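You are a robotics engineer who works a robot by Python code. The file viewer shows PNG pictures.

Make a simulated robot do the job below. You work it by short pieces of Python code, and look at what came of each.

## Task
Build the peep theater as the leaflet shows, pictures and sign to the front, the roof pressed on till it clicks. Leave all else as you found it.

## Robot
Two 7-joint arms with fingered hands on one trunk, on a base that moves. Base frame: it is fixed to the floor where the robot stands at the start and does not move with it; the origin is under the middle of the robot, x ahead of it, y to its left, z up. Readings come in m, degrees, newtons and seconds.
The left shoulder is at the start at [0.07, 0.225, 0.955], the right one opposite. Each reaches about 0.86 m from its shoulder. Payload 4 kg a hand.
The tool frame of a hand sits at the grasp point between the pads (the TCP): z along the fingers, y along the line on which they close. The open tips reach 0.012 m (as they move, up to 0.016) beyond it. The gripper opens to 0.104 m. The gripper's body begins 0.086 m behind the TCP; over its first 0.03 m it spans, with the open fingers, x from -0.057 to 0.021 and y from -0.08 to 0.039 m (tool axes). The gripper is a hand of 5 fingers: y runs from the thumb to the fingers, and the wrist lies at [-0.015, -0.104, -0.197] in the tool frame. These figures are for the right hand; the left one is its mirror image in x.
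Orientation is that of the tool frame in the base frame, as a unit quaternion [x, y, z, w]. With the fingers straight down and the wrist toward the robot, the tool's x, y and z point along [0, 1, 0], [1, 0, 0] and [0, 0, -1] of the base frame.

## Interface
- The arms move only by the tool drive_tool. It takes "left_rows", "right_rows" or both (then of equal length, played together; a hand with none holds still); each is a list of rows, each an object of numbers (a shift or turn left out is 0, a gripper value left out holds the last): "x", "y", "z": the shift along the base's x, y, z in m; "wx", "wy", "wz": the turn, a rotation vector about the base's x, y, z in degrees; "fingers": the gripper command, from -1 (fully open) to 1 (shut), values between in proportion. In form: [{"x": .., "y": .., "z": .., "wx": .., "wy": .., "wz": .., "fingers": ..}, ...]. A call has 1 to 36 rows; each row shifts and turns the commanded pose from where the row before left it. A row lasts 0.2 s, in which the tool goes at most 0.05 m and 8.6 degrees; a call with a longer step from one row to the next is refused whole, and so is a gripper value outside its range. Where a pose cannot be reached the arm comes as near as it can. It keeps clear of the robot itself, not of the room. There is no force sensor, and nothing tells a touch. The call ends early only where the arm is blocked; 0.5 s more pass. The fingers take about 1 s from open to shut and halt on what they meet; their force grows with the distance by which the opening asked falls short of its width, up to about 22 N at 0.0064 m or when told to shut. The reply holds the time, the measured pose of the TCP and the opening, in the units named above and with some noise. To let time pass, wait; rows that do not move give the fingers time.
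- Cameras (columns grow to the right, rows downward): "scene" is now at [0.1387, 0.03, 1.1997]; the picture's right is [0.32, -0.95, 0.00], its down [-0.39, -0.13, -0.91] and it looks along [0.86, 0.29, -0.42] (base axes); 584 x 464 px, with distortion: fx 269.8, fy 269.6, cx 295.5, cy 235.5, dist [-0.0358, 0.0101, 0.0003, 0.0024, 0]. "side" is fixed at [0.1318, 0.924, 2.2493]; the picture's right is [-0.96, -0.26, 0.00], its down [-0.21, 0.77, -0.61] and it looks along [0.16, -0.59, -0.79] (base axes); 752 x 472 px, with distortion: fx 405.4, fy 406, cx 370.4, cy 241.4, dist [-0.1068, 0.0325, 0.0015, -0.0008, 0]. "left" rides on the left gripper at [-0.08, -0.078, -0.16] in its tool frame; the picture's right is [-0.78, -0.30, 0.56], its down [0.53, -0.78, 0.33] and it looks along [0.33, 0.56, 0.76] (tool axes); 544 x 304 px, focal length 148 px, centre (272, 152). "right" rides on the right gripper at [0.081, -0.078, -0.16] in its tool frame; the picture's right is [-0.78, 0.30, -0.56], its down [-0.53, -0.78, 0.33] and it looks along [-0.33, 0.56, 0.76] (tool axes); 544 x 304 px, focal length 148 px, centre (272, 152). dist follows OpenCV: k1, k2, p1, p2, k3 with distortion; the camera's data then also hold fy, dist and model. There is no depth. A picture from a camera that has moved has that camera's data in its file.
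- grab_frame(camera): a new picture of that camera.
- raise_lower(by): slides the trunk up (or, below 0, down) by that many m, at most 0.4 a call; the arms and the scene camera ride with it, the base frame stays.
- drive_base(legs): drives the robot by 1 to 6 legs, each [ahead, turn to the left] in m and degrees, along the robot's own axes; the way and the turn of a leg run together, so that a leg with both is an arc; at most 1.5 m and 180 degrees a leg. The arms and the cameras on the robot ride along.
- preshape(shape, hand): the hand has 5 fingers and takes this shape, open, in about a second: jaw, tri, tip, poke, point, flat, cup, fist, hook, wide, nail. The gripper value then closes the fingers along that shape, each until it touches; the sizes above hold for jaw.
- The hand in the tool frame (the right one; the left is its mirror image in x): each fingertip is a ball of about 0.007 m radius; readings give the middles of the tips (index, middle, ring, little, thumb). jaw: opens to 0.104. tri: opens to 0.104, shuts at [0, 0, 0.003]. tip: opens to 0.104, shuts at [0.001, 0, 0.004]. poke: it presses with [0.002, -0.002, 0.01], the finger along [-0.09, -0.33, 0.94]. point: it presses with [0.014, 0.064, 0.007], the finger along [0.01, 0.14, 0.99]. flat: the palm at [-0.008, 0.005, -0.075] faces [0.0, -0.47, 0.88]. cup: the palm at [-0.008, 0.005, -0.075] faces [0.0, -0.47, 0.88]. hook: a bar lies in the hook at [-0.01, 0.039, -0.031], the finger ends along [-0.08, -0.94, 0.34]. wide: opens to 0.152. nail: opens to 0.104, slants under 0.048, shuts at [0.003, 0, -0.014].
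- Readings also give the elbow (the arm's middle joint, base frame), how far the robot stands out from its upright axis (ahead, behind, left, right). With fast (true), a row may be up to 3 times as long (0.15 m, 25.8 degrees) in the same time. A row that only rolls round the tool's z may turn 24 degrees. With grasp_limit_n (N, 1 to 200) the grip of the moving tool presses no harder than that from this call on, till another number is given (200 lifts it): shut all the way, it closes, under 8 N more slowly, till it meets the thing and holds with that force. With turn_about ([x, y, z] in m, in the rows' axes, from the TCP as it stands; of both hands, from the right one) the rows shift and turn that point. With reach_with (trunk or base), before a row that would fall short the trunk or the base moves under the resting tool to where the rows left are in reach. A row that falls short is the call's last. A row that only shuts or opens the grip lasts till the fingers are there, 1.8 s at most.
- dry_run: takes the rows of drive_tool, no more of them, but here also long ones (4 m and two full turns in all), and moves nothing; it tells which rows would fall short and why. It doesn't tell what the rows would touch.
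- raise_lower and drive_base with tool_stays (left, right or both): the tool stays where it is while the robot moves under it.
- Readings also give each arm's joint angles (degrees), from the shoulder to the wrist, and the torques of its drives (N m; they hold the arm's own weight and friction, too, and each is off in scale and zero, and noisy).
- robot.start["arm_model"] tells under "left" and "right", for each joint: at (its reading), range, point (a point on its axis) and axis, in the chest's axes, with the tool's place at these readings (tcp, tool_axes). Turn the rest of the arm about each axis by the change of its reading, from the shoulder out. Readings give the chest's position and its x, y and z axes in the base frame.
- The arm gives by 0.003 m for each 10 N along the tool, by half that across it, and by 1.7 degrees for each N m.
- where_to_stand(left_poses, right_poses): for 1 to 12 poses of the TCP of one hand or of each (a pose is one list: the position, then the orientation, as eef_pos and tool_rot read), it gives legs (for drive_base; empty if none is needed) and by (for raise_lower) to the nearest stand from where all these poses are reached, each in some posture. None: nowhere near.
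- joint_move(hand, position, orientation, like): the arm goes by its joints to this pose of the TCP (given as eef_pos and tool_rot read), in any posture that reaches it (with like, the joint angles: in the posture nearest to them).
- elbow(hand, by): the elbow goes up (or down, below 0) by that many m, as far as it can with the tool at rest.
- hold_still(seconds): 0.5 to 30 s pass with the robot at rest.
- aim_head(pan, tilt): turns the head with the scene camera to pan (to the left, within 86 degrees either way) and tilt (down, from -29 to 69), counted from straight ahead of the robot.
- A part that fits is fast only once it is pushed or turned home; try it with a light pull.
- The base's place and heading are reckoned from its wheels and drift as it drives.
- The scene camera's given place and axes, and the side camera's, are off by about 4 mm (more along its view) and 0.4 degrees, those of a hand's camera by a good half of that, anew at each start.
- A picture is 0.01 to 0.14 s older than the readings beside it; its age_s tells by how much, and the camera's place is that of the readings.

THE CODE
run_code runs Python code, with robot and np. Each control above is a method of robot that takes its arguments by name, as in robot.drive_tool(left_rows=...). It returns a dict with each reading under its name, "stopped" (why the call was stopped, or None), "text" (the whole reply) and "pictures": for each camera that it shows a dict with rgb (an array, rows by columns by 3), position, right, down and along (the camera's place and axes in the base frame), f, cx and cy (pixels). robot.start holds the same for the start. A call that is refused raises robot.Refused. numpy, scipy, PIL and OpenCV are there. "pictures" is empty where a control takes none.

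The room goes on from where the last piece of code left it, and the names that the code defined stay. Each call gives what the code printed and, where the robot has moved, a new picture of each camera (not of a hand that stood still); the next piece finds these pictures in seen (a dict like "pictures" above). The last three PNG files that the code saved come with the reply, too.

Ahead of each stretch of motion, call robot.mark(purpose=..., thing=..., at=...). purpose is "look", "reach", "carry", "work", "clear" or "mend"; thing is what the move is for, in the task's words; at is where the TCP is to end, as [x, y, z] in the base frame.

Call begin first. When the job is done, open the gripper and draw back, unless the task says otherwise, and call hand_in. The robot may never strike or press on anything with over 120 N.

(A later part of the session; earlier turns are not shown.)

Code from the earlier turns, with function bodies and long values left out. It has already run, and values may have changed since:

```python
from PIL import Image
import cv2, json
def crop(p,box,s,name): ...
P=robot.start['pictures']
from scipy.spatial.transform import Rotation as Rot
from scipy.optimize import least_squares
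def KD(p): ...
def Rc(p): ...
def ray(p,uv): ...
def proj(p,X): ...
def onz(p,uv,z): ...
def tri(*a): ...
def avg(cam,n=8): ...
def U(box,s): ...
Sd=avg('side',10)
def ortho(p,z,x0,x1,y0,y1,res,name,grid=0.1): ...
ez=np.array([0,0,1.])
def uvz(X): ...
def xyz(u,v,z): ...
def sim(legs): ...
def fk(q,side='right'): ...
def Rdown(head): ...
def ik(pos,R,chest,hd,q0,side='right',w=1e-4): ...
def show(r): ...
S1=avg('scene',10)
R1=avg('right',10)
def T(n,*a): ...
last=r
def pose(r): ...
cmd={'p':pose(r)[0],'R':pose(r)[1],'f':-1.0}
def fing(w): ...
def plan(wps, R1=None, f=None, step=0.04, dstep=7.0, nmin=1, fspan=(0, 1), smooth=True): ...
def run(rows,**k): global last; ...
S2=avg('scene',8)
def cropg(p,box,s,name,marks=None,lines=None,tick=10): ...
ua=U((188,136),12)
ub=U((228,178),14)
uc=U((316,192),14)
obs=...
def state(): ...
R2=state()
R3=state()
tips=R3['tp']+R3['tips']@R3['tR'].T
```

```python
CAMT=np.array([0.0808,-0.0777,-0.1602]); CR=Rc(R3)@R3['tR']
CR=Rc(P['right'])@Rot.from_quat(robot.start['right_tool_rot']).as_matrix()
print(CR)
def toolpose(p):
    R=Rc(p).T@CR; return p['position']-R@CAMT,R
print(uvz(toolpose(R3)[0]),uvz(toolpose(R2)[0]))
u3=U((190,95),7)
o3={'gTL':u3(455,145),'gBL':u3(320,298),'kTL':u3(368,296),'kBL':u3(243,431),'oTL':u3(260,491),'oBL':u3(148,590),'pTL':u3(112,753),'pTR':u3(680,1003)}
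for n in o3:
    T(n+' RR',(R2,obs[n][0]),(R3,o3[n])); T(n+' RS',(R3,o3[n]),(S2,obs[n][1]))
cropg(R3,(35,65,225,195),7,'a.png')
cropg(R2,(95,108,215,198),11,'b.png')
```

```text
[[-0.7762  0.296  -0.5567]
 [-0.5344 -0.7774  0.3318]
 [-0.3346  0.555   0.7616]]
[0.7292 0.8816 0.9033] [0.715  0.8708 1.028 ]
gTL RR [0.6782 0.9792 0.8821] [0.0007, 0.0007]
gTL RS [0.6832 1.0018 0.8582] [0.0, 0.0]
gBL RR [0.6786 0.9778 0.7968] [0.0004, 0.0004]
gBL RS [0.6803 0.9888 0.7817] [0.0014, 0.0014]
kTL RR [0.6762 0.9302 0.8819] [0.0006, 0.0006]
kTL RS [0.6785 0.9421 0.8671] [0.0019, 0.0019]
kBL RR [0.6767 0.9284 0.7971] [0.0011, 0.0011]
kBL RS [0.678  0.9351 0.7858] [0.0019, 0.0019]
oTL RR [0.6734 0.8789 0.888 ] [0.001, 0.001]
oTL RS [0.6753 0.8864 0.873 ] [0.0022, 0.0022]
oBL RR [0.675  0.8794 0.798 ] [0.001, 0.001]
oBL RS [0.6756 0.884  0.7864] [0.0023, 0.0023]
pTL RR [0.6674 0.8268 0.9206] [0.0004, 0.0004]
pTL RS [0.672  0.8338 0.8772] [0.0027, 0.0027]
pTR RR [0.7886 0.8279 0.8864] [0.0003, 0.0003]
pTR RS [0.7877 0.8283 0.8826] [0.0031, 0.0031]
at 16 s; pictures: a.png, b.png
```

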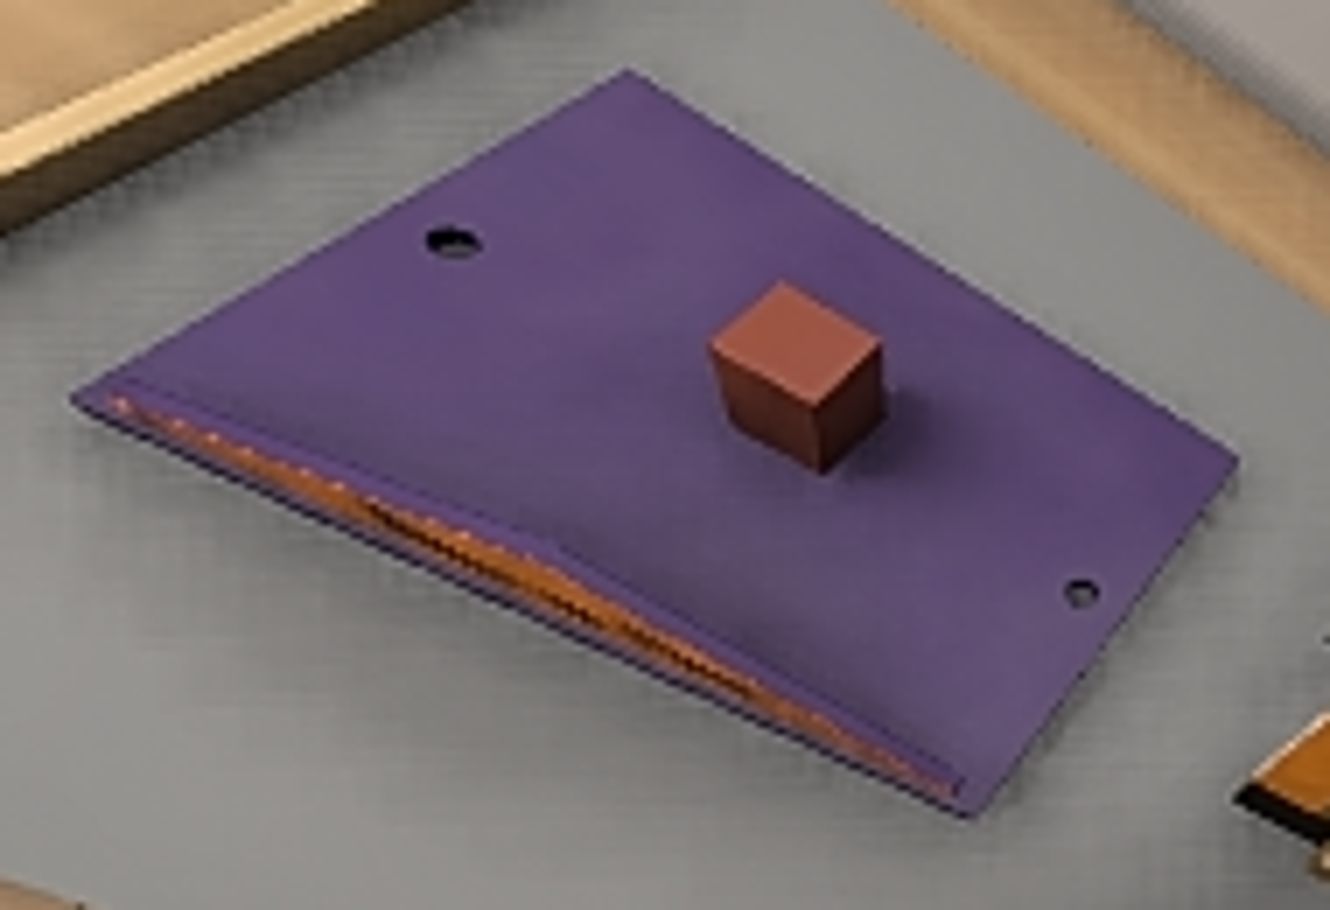

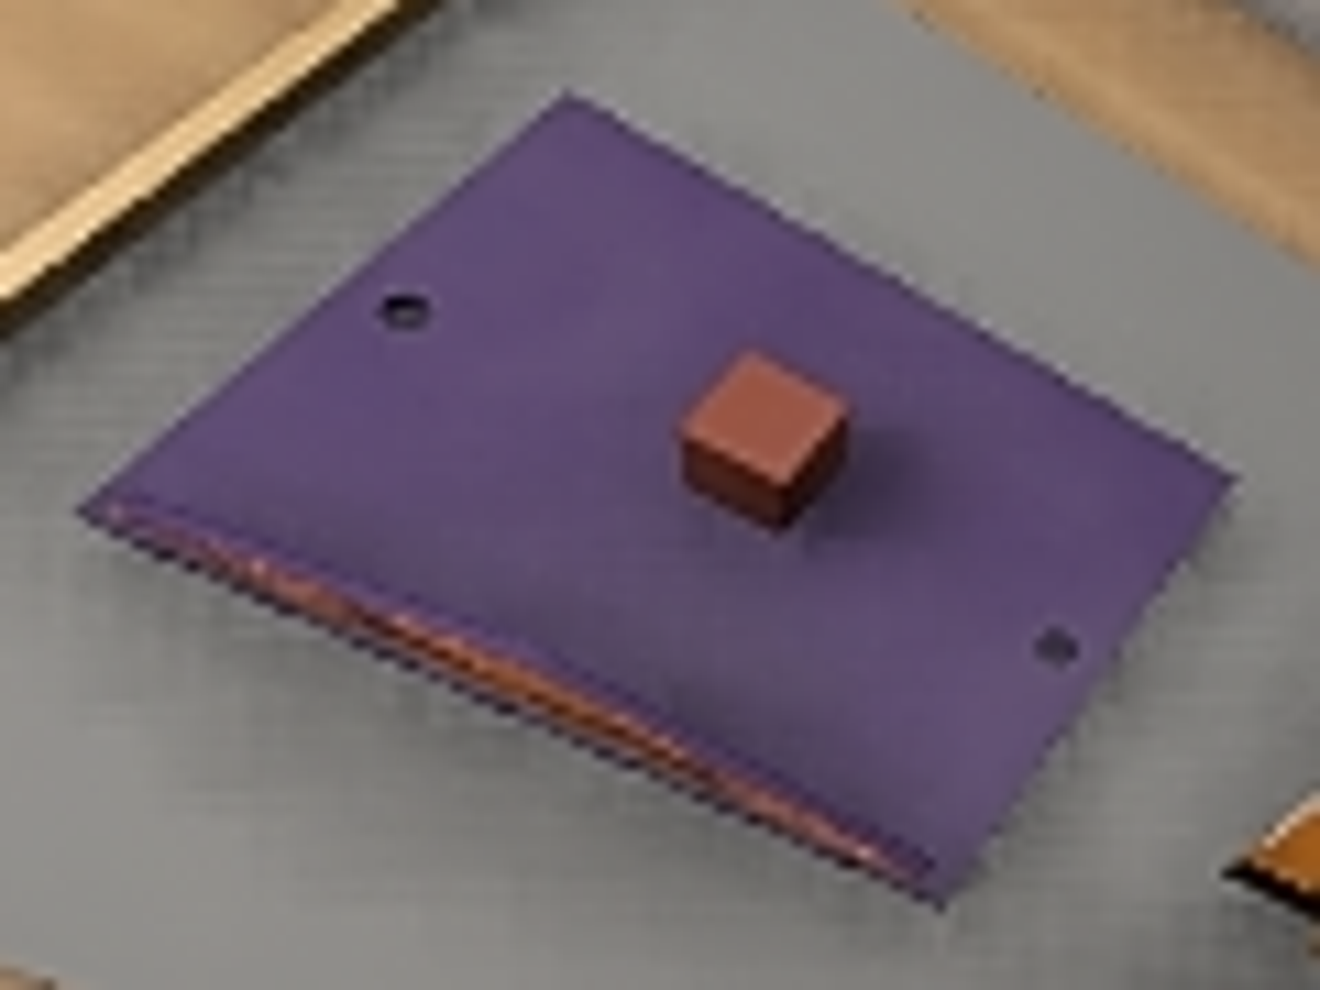

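```python
r3=U((35,65),7); r2=U((95,108),11); s1=U((165,175),8); r1=U((195,160),8); sd=U((130,180),6)
OBS=[]  # (picture, kind, name, uv, sigma)
def add(p,kind,d,sig=0.35):
    for n,q in d.items(): OBS.append((p,kind,n,np.array(q),sig))
add(R2,'h',{n:v[0] for n,v in obs.items()}); add(S2,'s',{n:v[1] for n,v in obs.items()}); add(R3,'h',o3)
add(S2,'s',{'oTR':ub(795,292)})
add(R3,'h',{'rBL':r3(628,68),'rBR':r3(1240,459),'rFL':r3(68,399),'rFR':r3(976,815),'hL':r3(454,242),'hR':r3(1081,592),'kn1':r3(783,281),'kn2':r3(883,343),'kn3':r3(814,406),'kn4':r3(708,346),'kb3':r3(823,475)},0.25)
add(R2,'h',{'rBL':r2(567,89),'rBR':r2(1240,478),'rFL':r2(74,512),'rFR':r2(945,906),'hL':r2(405,311),'hR':r2(1055,647),'kn1':r2(753,348),'kn2':r2(853,407),'kn3':r2(781,488),'kn4':r2(678,431),'kb3':r2(779,535)},0.25)
add(S1,'s',{'rBL':s1(222,638),'rBR':s1(548,434),'hL':s1(322,706),'hR':s1(601,520)})
add(R1,'h',{'oTR':r1(762,581),'pTR':r1(738,679),'rBL':r1(303,222),'rBR':r1(514,338),'rFL':r1(207,410),'hL':r1(272,322),'hR':r1(461,419)},0.5)
add(Sd,'d',{'oTR':sd(301,467),'pTR':sd(367,433),'kTR':sd(236,502),'gTR':sd(166,535),'rBL':sd(396,918),'rBR':sd(314,748),'rFL':sd(546,833),'rFR':sd(463,671)},0.5)
TIPOBS=[(R3['tips'][0],u3(547,470)),(R3['tips'][1],u3(613,514))]
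def corr(p,e):
    q=dict(p); R=Rc(p); q['position']=np.array(p['position'])+R.T@e[:3]
    R=Rot.from_rotvec(e[3:6]).as_matrix()@R; q['right'],q['down'],q['along']=R; return q
def cardpts(c,u,v,yaw,lean,zb,W,H,t=0.003):
    a=np.array([np.cos(yaw),np.sin(yaw),0]); n=np.array([-a[1],a[0],0]); up=ez*np.cos(lean)+n*np.sin(lean); b=np.array([u,v,zb])
    d={'TL':b-a*W/2+up*H,'TR':b+a*W/2+up*H,'BL':b-a*W/2-n*t/2,'BR':b+a*W/2-n*t/2}
    return {c+k:xyz(*x) for k,x in d.items()}
def roofpts(u,v,yaw,z,W,D,hx,hy,ks,kh,ky):
    a=np.array([np.cos(yaw),np.sin(yaw),0]); n=np.array([-a[1],a[0],0]); b=np.array([u,v,z])
    d={'rBL':(-W/2,D/2,0),'rBR':(W/2,D/2,0),'rFL':(-W/2,-D/2,0),'rFR':(W/2,-D/2,0),'hL':(-hx,hy,0),'hR':(hx,hy,0),'kn1':(-ks,ky+ks,kh),'kn2':(ks,ky+ks,kh),'kn3':(ks,ky-ks,kh),'kn4':(-ks,ky-ks,kh),'kb3':(ks,ky-ks,0)}
    return {k:xyz(*(b+a*x[0]+n*x[1]+ez*x[2])) for k,x in d.items()}
def model(x):
    pts={}
    for i,c in enumerate('gkop'): pts.update(cardpts(c,*x[18+4*i:22+4*i],*x[34:37]))
    pts.update(roofpts(*x[37:48])); return pts
def res(x):
    E={'h':x[0:6],'s':x[6:12],'d':x[12:18]}; pts=model(x); out=[]
    for p,k,n,q,s in OBS: out+=list((proj(corr(p,E[k]),pts[n])[0]-q)/s)
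    tp,tR=toolpose(R3)
    for t,q in TIPOBS: out+=list((proj(corr(R3,E['h']),tp+tR@t)[0]-q)/0.7)
    out+=list(x[0:3]/0.002)+list(x[3:6]/0.005)+list(x[6:9]/0.004)+list(x[9:12]/0.007)+list(x[12:15]/0.01)+list(x[15:18]/0.01)
    out+=[x[21+4*i]/0.03 for i in range(4)]
    return np.array(out)
x0=np.r_[np.zeros(18),.733,.978,-.03,0,.732,.929,-.03,0,.731,.88,-.03,0,.729,.83,-.03,0,.792,.118,.088,.553,.91,-.04,.798,.15,.114,.065,0,.01,.03,0]
s=least_squares(res,x0,x_scale=0.01,loss='soft_l1'); X=s.x; sg=np.sqrt(np.diag(np.linalg.inv(s.jac.T@s.jac)))
print('rms',np.sqrt(np.mean(s.fun**2)))
print('hand',X[:6],sg[:6]);print('scene',X[6:12]);print('side',X[12:18])
for i,c in enumerate('gkop'): print(c,X[18+4*i:22+4*i],sg[18+4*i:22+4*i])
print('zb W H',X[34:37],sg[34:37]);print('roof',X[37:48],sg[37:48])
```

```text
rms 0.8719046413403289
hand [ 0.0001 -0.0005  0.0002  0.0019 -0.0071 -0.0008] [0.0007 0.0007 0.0019 0.0015 0.0017 0.0027]
scene [ 0.0041 -0.0008 -0.0001 -0.0043 -0.0012 -0.0012]
side [-0.0004 -0.0013 -0.005   0.0011  0.0016 -0.0077]
g [ 0.7403  0.9802 -0.0135  0.0128] [0.0013 0.002  0.016  0.0152]
k [ 0.7383  0.9297 -0.0285  0.0112] [0.0012 0.0017 0.0087 0.0133]
o [ 0.7366  0.8808 -0.0249  0.0054] [0.0012 0.0015 0.0113 0.0099]
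p [ 0.7346  0.831  -0.0313 -0.    ] [0.0012 0.0028 0.0049 0.03  ]
zb W H [0.7964 0.1193 0.084 ] [0.0029 0.0008 0.0017]
roof [ 0.5585  0.9128 -0.0336  0.7955  0.1512  0.111   0.0649  0.      0.0096  0.0336  0.0036] [0.001  0.0014 0.0033 0.002  0.0007 0.0006 0.0003 0.0003 0.0001 0.0006 0.0003]
at 16 s; pictures: none, as the robot has not moved
```

```python
EH=X[:6].copy(); ES=X[6:12].copy(); ED=X[12:18].copy()
def hand():
    p=avg('right',8); p['tp'],p['tR']=toolpose(p); p['tips']=np.array(last['right_fingertips']); print('tool uvz',uvz(p['tp']),'cmd err',(uvz(p['tp']-cmd['p'])*1000).round(1),np.degrees(Rot.from_matrix(p['tR']@cmd['R'].T).as_rotvec()).round(2)); return p
r=run(plan([xyz(0.7375,0.881,0.8765)],Rdown(50.4),f=fing(0.024),nmin=3)+[dict(fingers=1.0)],grasp_limit_n=10)
R4=hand()
cropg(R4,(190,95,340,265),7,'a.png')
```

```text
stopped None t 19.0
R pos [1.1219, 0.2398, 0.8754] uvz [0.7364 0.8797 0.8754] rot [0.339, 0.941, -0.002, -0.001] w 0.0014
q [55.3, 65.3, -69.3, 80.5, 64.9, -41.5, 21.5] elbow uvz [0.7939 0.478  1.1489] chest [0.3941, 0.0588, 1.2324] base [0.3929, 0.0562, 50.6]
cmd uvz [0.7375 0.881  0.8765] err mm [-1.1 -1.3 -1.1] deg [-0.18  0.19 -0.02]
tips [[0.0089, 0.0052, 0.0032], [-0.0083, 0.0058, 0.0033], [-0.0253, -0.0073, -0.061], [-0.0363, -0.0077, -0.0667], [0.0001, -0.0078, 0.0015]]
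tool uvz [0.7348 0.8805 0.875 ] cmd err [-2.7 -0.5 -1.5] [-0.09  0.3   0.04]
at 19 s; pictures: scene, right, side, a.png
```

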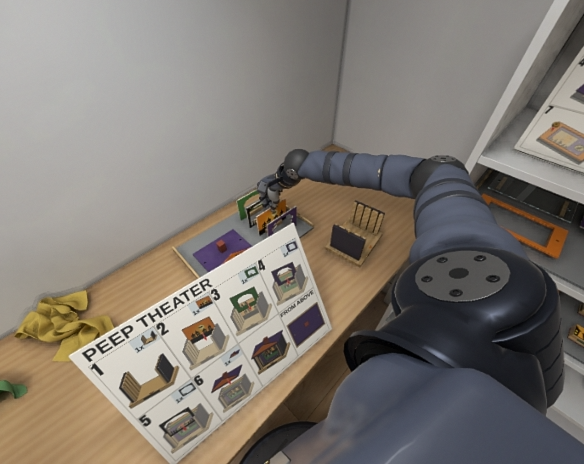

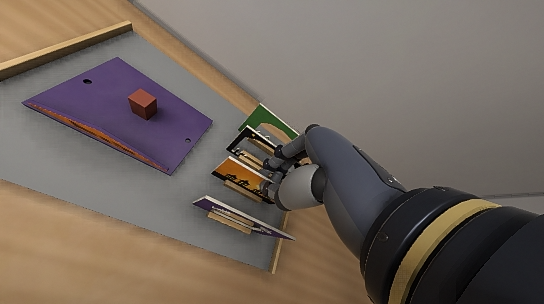

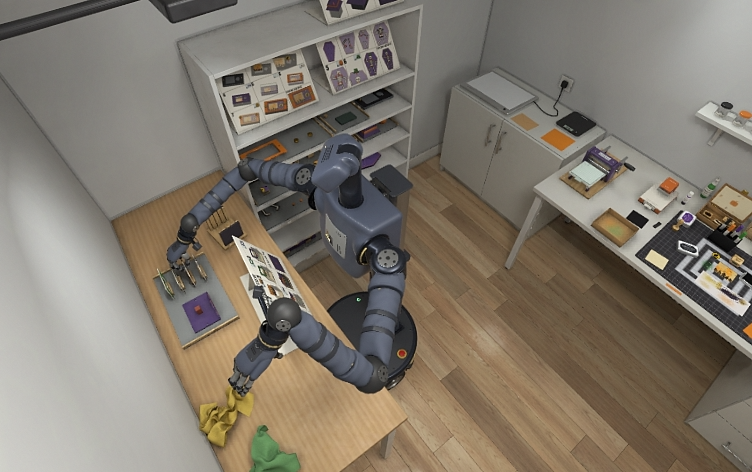

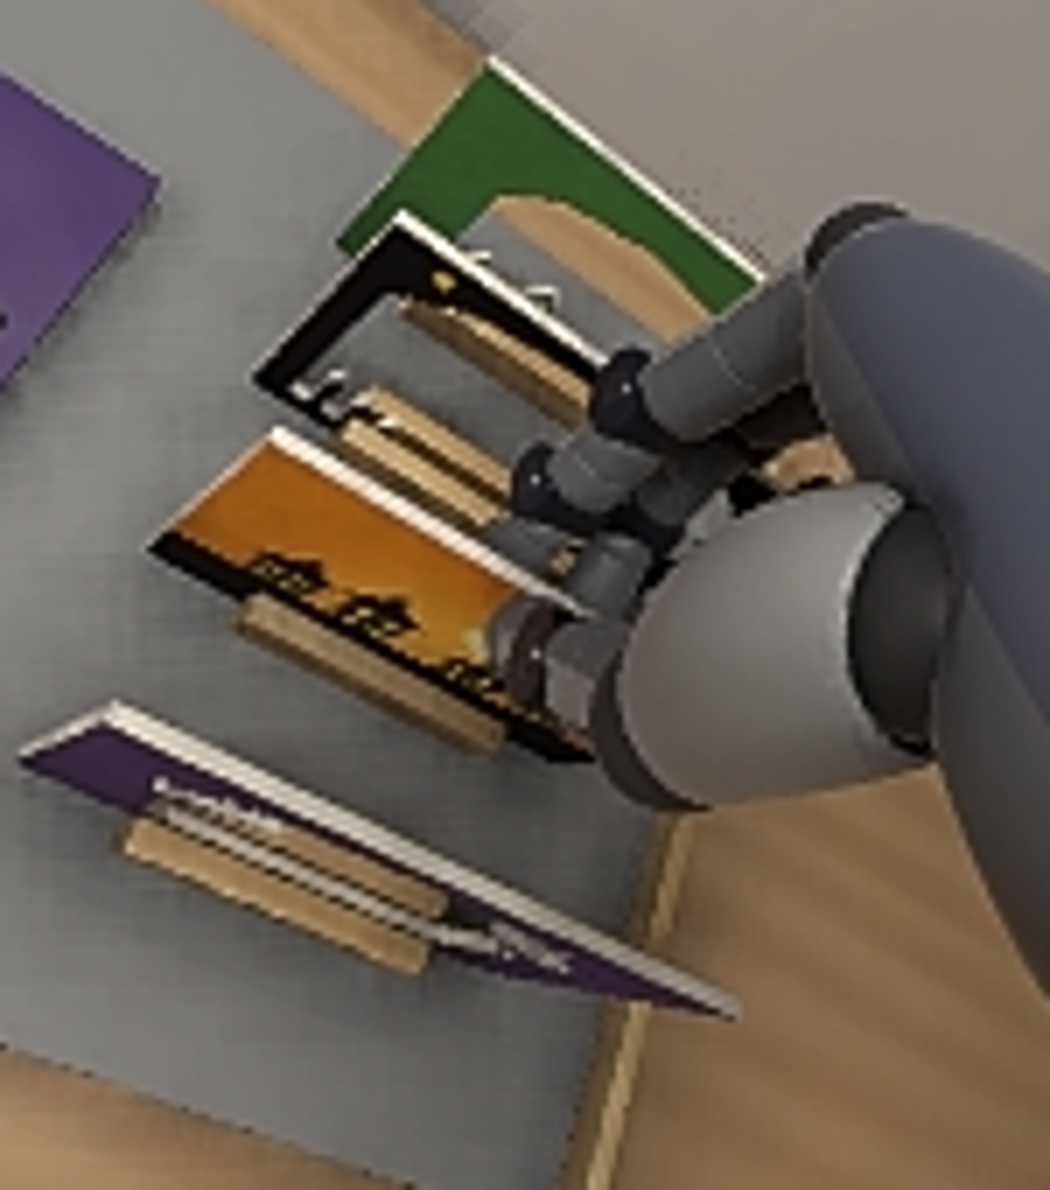

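```python
S2c=corr(S2,ES); Sdc=corr(Sd,ED)
for n,a,b in [('RB',(545,128),(443,222)),('RF',(962,303),(558,157)),('LB',(250,462),(538,315)),('LF',(692,672),(650,243))]: T(n,(S2c,uc(*a)),(Sdc,sd(*b)))
robot.mark(purpose='carry',thing='orange picture card',at=xyz(0.868,0.684,0.886).tolist())
rows=plan([cmd['p']+[0,0,0.02]],step=0.012)
c0=dict(cmd); cmd['p']=cmd['p']+[0,0,0.02]
rows+=plan([xyz(0.7375,0.881,1.0),xyz(0.82,0.75,1.012),xyz(0.865,0.69,1.01)],Rdown(60),step=0.035)
cmd.update(c0)
# keep the turn until the card is clear of its neighbours
tot=sum(x['wz'] for x in rows); z=cmd['p'][2]; free=[]
for i,x in enumerate(rows):
    z+=x['z']; x['wx']=x['wy']=x['wz']=0.0
    if z>0.975: free.append(i)
for i in free: rows[i]['wz']=tot/len(free)
print(len(rows),tot,len(free))
r=run(rows)
R5=hand(); S5=avg('scene',8)
cropg(R5,(170,120,340,290),7,'a.png'); cropg(S5,(316,152,406,272),10,'b.png')
```

```text
RB [0.9384 0.7071 0.8874] [0.0028, 0.0028]
RF [0.9494 0.6079 0.8872] [0.0, 0.0]
LB [0.8031 0.686  0.8939] [0.0024, 0.0024]
LF [0.8187 0.5892 0.8912] [0.0016, 0.0016]
15 9.599999999999994 9
stopped None t 22.5
R pos [1.1069, 0.0115, 1.0093] uvz [0.8652 0.6905 1.0093] rot [0.26, 0.966, 0.002, 0.0] w 0.0013
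q [56.9, 105.2, -70.2, 96.2, 112.7, -42.0, -25.9] elbow uvz [0.8239 0.2927 1.2762] chest [0.394, 0.0586, 1.2324] base [0.3929, 0.0562, 50.6]
cmd uvz [0.865 0.69  1.01 ] err mm [ 0.2  0.5 -0.7] deg [ 0.22 -0.06 -0.13]
tips [[0.0089, 0.0052, 0.0032], [-0.0083, 0.0058, 0.0033], [-0.025, -0.0038, -0.0658], [-0.0373, -0.0063, -0.0715], [0.0001, -0.0078, 0.0015]]
tool uvz [0.8634 0.6896 1.0094] cmd err [-1.6 -0.4 -0.6] [ 0.11 -0.14 -0.02]
at 23 s; pictures: scene, right, side, a.png, b.png
```

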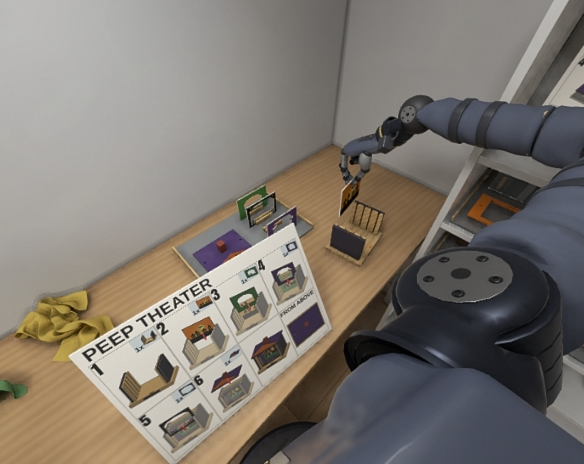

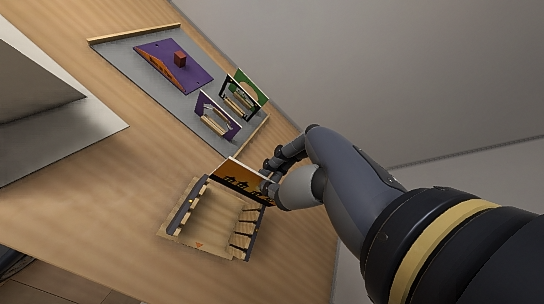

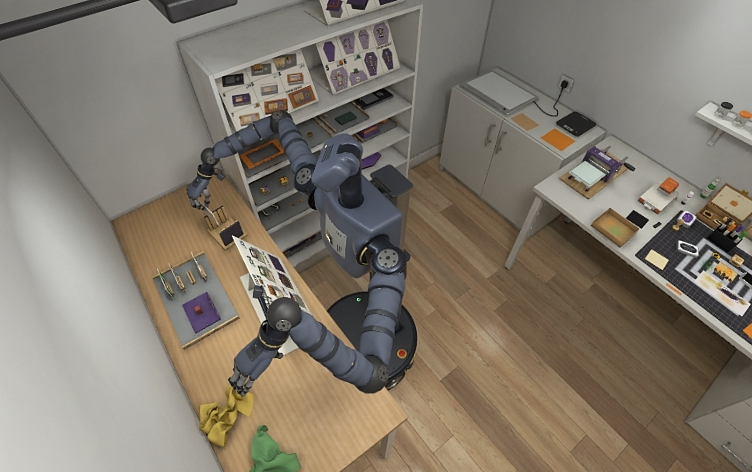

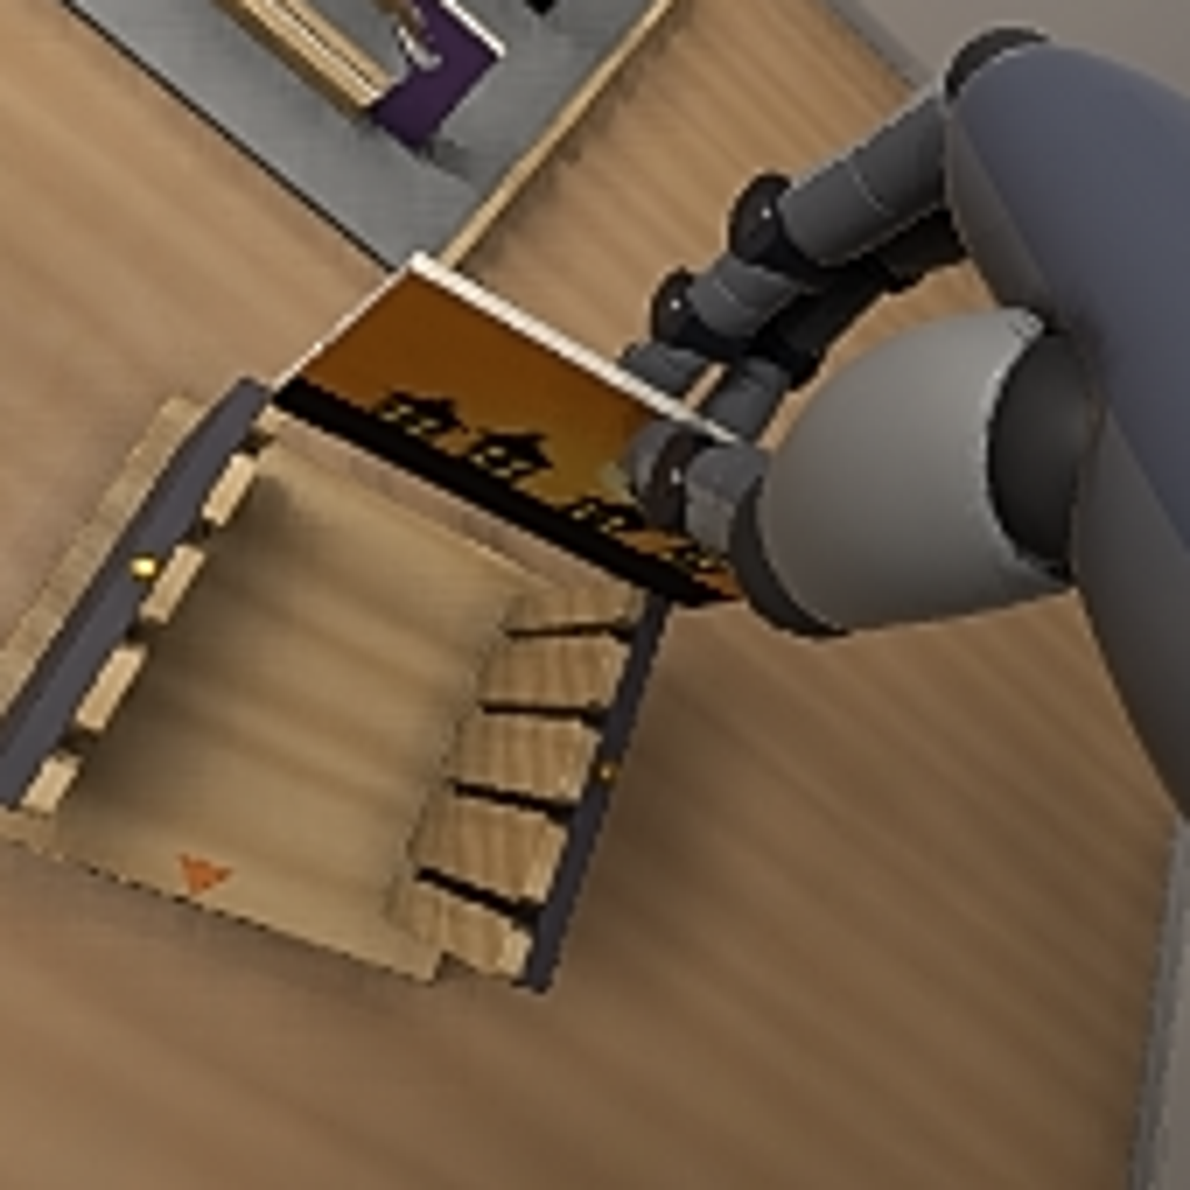

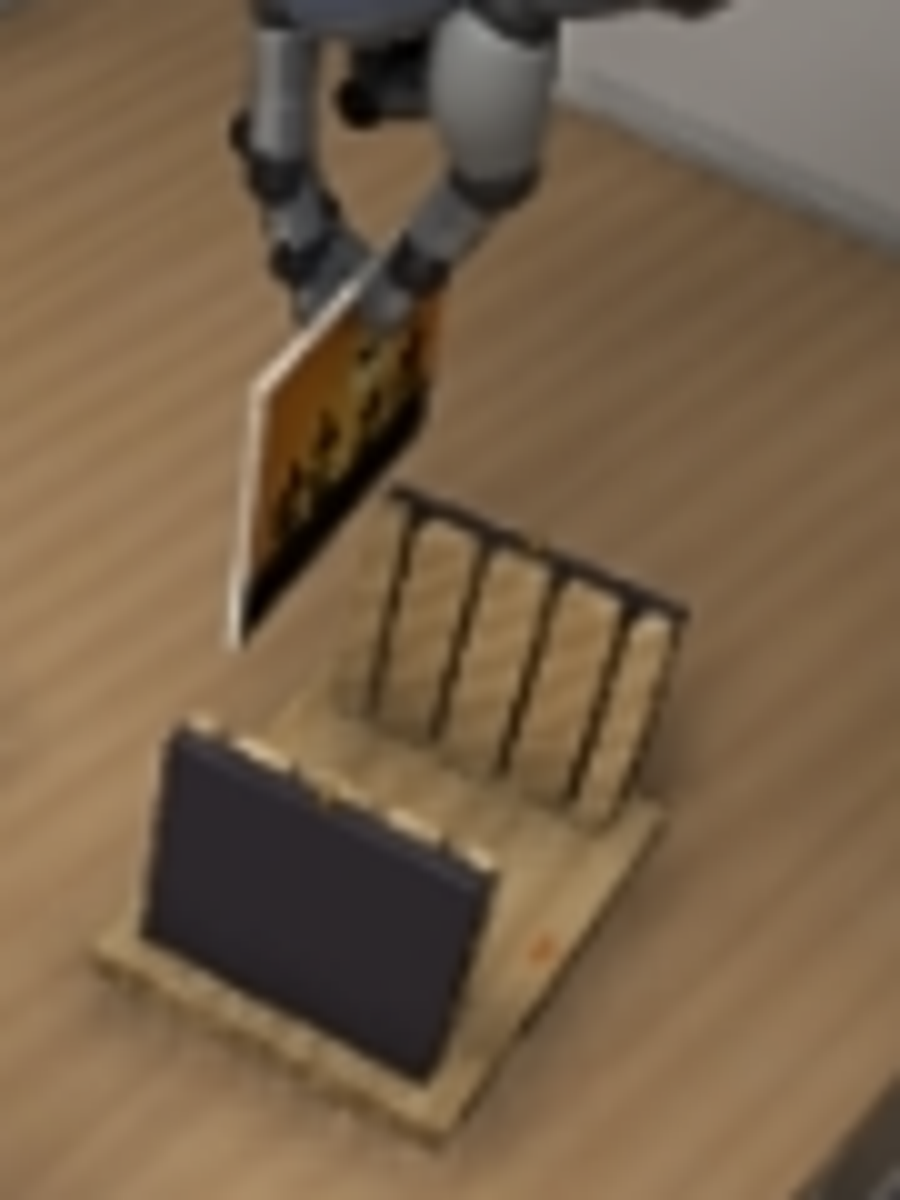

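```python
cropg(R5,(152,150,282,268),11,'a.png')
cropg(R5,(160,168,220,242),18,'b.png')
cropg(R5,(222,192,282,266),18,'c.png')
```

```text
at 23 s; pictures: a.png, b.png, c.png
```

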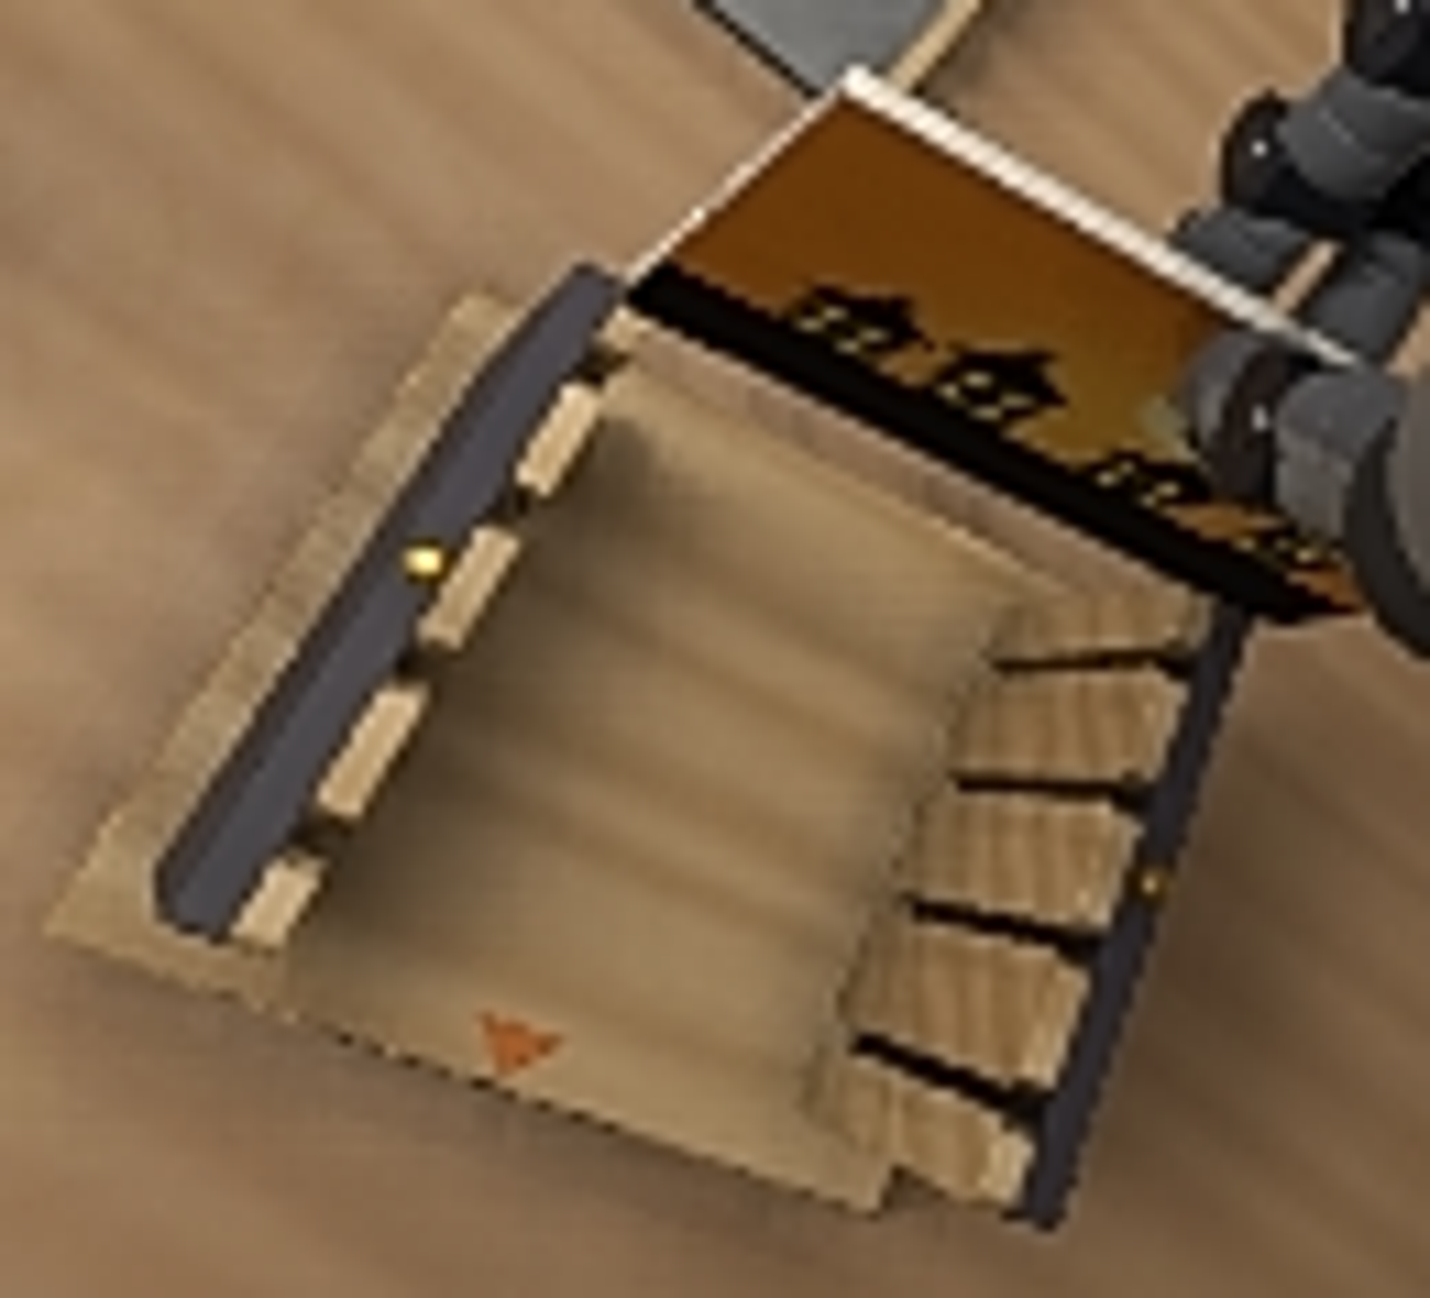

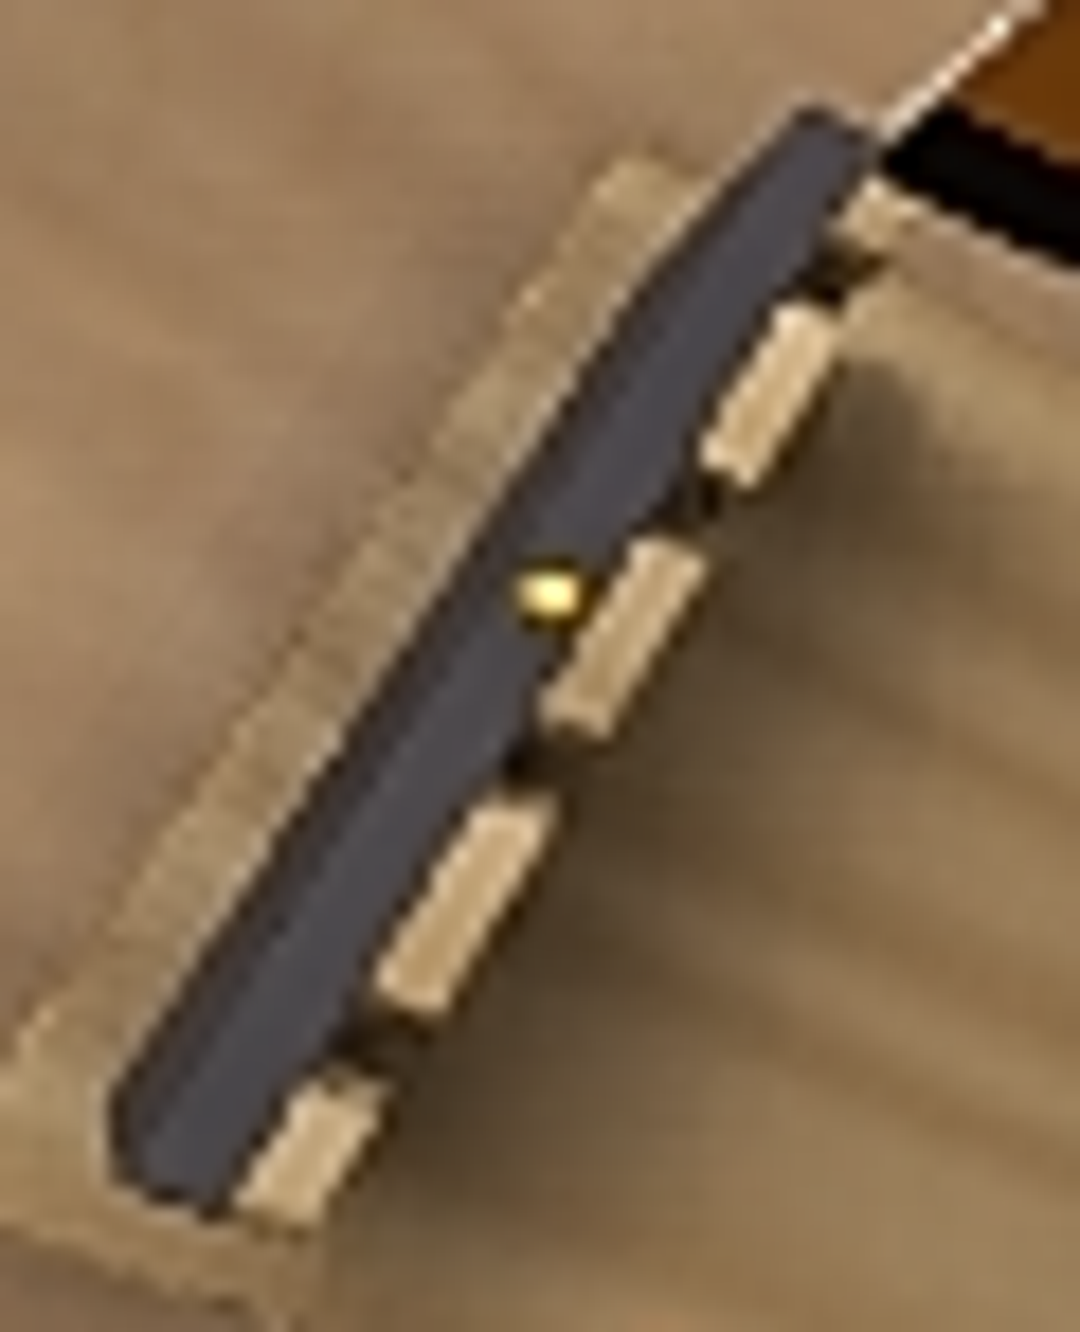

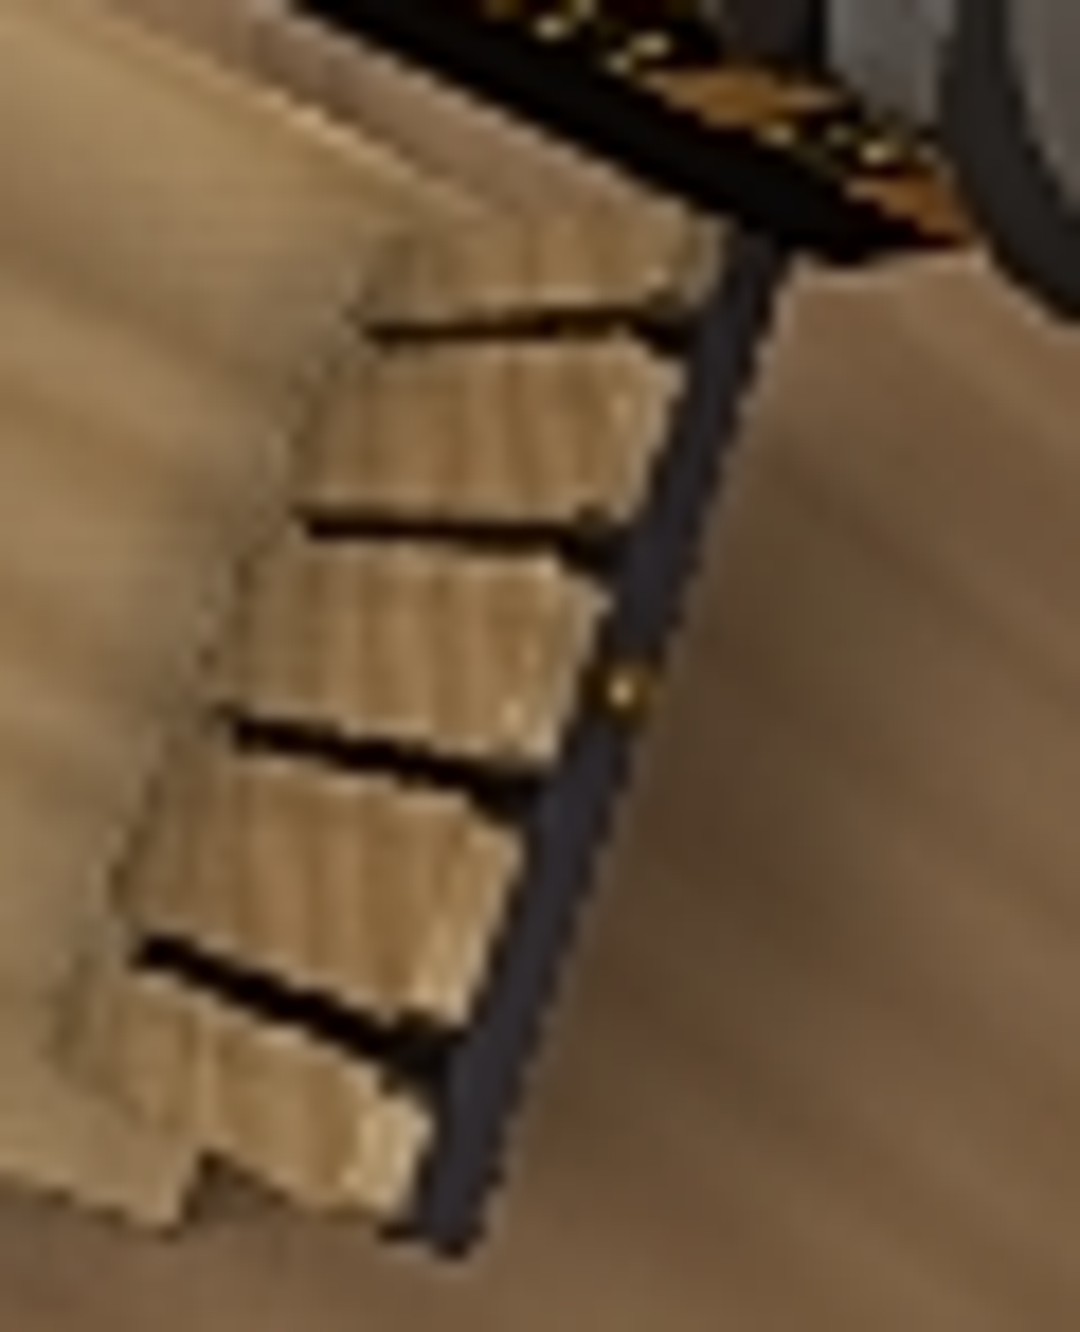

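```python
a5=U((152,150),11); b5=U((160,168),18); c5=U((222,192),18); s5=U((316,152),10); u4=U((190,95),7)
add(R5,'h',{'LBo':b5(815,103),'LFo':b5(135,1180),'LFi':b5(222,1220),'pegL':b5(550,595),'ribL1':b5(770,395),'ribL2':b5(622,637),'ribL3':b5(465,905),'bBL':b5(625,152),'bFL':a5(45,932),
 'RFo':c5(465,1260),'pegR':c5(622,690),'fl0':c5(365,335),'fl1':c5(305,522),'fl2':c5(228,728),'fl3':c5(137,955),'bFR':c5(170,1232),'LFf':b5(105,1110)},0.3)
add(R5,'h',{'sR0':c5(688,335),'sR1':c5(618,552),'sR2':c5(540,793),'sR3':c5(452,1060)},0.6)
add(S2,'s',{'RBo':uc(552,116),'RFo':uc(968,297),'LBo':uc(238,476),'LFo':uc(680,686),'LFf':uc(600,958),'LBf':uc(196,750),'fl0':uc(524,440),'fl1':uc(612,484),'fl2':uc(703,527),'fl3':uc(797,570),'bBL':uc(122,768),'bFL':uc(612,1030),'bFR':uc(928,578),'pegL':uc(457,563),'pegR':uc(755,207)},0.4)
add(R4,'h',{'gTL':u4(490,59),'gBL':u4(335,243),'kTL':u4(400,213),'kBL':u4(250,380),'pTL':u4(110,706),'pTR':u4(742,1012),'pBL':u4(18,760),'oBL':u4(145,548),'oBR':u4(552,763)},0.3)
add(R5,'h',{'cTL':a5(853,74),'cBL':a5(622,297),'cBR':a5(1285,622)},0.25)
add(S5,'s',{'cTL':s5(255,385),'cBL':s5(238,650),'cBR':s5(430,415)},0.4)
FN=['u','v','yaw','zt','Wo','Wi','Wr','Dh','p','y0','px','ph','zf','Wb','Db','rz']
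def framepts(u,v,yaw,zt,Wo,Wi,Wr,Dh,p,y0,px,ph,zf,Wb,Db,rz):
    a=np.array([np.cos(yaw),np.sin(yaw),0]); n=np.array([-a[1],a[0],0]); b=np.array([u,v,0])
    d={'LBo':(-Wo,Dh,zt),'LFo':(-Wo,-Dh,zt),'RBo':(Wo,Dh,zt),'RFo':(Wo,-Dh,zt),'LFi':(-Wi,-Dh,zt),'LBi':(-Wi,Dh,zt),'RFi':(Wi,-Dh,zt),'RBi':(Wi,Dh,zt),'LFf':(-Wo,-Dh,zf),'LBf':(-Wo,Dh,zf),'pegL':(-px,0,zt+ph),'pegR':(px,0,zt+ph),
       'bBL':(-Wb,Db,zf),'bFL':(-Wb,-Db,zf),'bFR':(Wb,-Db,zf),'bBR':(Wb,Db,zf)}
    for i in range(4):
        y=y0+(1.5-i)*p; d['fl%d'%i]=(Wr,y,zf); d['sR%d'%i]=(Wi,y,zt-rz); d['sL%d'%i]=(-Wi,y,zt-rz)
        if i: d['ribL%d'%i]=(-(Wi+Wr)/2,y+p/2,zt-rz); d['ribR%d'%i]=((Wi+Wr)/2,y+p/2,zt-rz)
    return {k:xyz(*(b+a*x[0]+n*x[1]+ez*x[2])) for k,x in d.items()}
def held(tp,tR,h,W,H,t=0.003,c='c'):
    # h: top-middle of the card in the tool frame, rotation vector in the tool frame
    Q=Rot.from_rotvec(h[3:6]).as_matrix()
    d={'TL':(W/2,0,0),'TR':(-W/2,0,0),'BL':(W/2,-t/2,H),'BR':(-W/2,-t/2,H),'bl':(W/2,0,H),'br':(-W/2,0,H),'TLf':(W/2,-t/2,0),'TRf':(-W/2,-t/2,0)}
    return {c+k:tp+tR@(h[:3]+Q@np.array(x)) for k,x in d.items()}
def model(x):
    pts={}
    for i,c in enumerate('gkop'): pts.update(cardpts(c,*x[18+4*i:22+4*i],*x[34:37]))
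    pts.update(roofpts(*x[37:48])); pts.update(framepts(*x[48:64])); pts.update(held(R5['tp'],R5['tR'],x[64:70],x[35],x[36])); return pts
res0=res
def res(x): return np.r_[res0(x),(x[65]+0.0012)/0.001,x[69]/0.04,x[68]/0.02,(x[66]+0.005)/0.002,x[57]/0.001,x[63]/0.002]
x0=np.r_[X,.877,.648,.15,.888,.069,.061,.056,.05,.024,0,.065,.005,.8,.08,.06,0,0,0,-.005,0,0,0]
s=least_squares(res,x0,x_scale=0.01,loss='soft_l1'); X=s.x; sg=np.sqrt(np.diag(np.linalg.inv(s.jac.T@s.jac)))
def rep():
    print('rms',np.sqrt(np.mean(s.fun**2)))
    print('hand',X[:6],sg[:6]);print('scene',X[6:12])
    for i,c in enumerate('gkop'): print(c,X[18+4*i:22+4*i],sg[18+4*i:22+4*i])
    print('zb W H',X[34:37],sg[34:37]);print('roof',X[37:48])
    print({n:(round(X[48+i],4),round(sg[48+i],4)) for i,n in enumerate(FN)}); print('held',X[64:70],sg[64:70])
    pts=model(X)
    for n in ('cbl','cbr','sL0','sR0'): print(n,uvz(pts[n]))
    for i,o in enumerate(OBS):
        if np.hypot(*s.fun[2*i:2*i+2])>2.5: print('outlier',o[1],o[2],s.fun[2*i:2*i+2]*o[4])
rep()
```

```text
rms 1.1149052284235363
hand [ 0.0007 -0.0001  0.0002  0.0006 -0.0044 -0.003 ] [0.0007 0.0007 0.0015 0.0014 0.0016 0.0025]
scene [ 0.0043 -0.0023 -0.003   0.0003 -0.0006 -0.0032]
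g [ 0.7394  0.9824 -0.0219 -0.0075] [0.001  0.0016 0.0153 0.0113]
k [ 0.7377  0.9313 -0.0342 -0.0004] [0.001  0.0013 0.008  0.0092]
o [ 0.7359  0.8816 -0.0286 -0.0015] [0.0011 0.001  0.0066 0.0069]
p [ 0.7341  0.8309 -0.0379 -0.0023] [0.001  0.001  0.0046 0.0056]
zb W H [0.7902 0.1191 0.0882] [0.0021 0.0006 0.0013]
roof [ 0.5573  0.9137 -0.0343  0.7935  0.1525  0.1119  0.0655  0.0001  0.0098  0.0334  0.0039]
{'u': (np.float64(0.8761), np.float64(0.001)), 'v': (np.float64(0.6471), np.float64(0.0009)), 'yaw': (np.float64(0.1345), np.float64(0.0034)), 'zt': (np.float64(0.885), np.float64(0.0019)), 'Wo': (np.float64(0.0698), np.float64(0.0005)), 'Wi': (np.float64(0.0606), np.float64(0.0008)), 'Wr': (np.float64(0.0593), np.float64(0.0008)), 'Dh': (np.float64(0.05), np.float64(0.0004)), 'p': (np.float64(0.0244), np.float64(0.0004)), 'y0': (np.float64(0.0003), np.float64(0.0004)), 'px': (np.float64(0.0664), np.float64(0.0006)), 'ph': (np.float64(0.001), np.float64(0.0012)), 'zf': (np.float64(0.7961), np.float64(0.0021)), 'Wb': (np.float64(0.0801), np.float64(0.0007)), 'Db': (np.float64(0.0615), np.float64(0.0005)), 'rz': (np.float64(-0.0002), np.float64(0.0014))}
held [-0.0008 -0.001  -0.0048  0.0465  0.0042 -0.0222] [0.0009 0.0008 0.0013 0.0083 0.0052 0.006 ]
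cbl [0.8058 0.6753 0.9263]
cbr [0.9234 0.6944 0.9259]
sL0 [0.8111 0.6755 0.8852]
sR0 [0.9312 0.6918 0.8852]
outlier h gTR [1.712  0.9812]
outlier h gTL [-1.0007 -0.0358]
outlier h gBL [-1.0685 -0.0302]
outlier h kBL [-1.2616 -0.1491]
outlier h oBL [-1.305  -0.1246]
outlier h pTR [-1.789   0.1074]
outlier h LFi [1.2791 0.1851]
outlier h bBL [ 0.7338 -0.222 ]
outlier h fl0 [0.1709 0.8774]
outlier h fl1 [-0.5956  0.5495]
outlier h fl3 [-0.4754 -0.8968]
outlier h bFR [ 0.7328 -0.2098]
outlier s bFL [ 0.9323 -0.7239]
outlier s bFR [ 0.7324 -0.7753]
outlier h pTL [0.8474 0.1559]
outlier h oBR [0.9111 0.137 ]
at 23 s; pictures: none, as the robot has not moved
```

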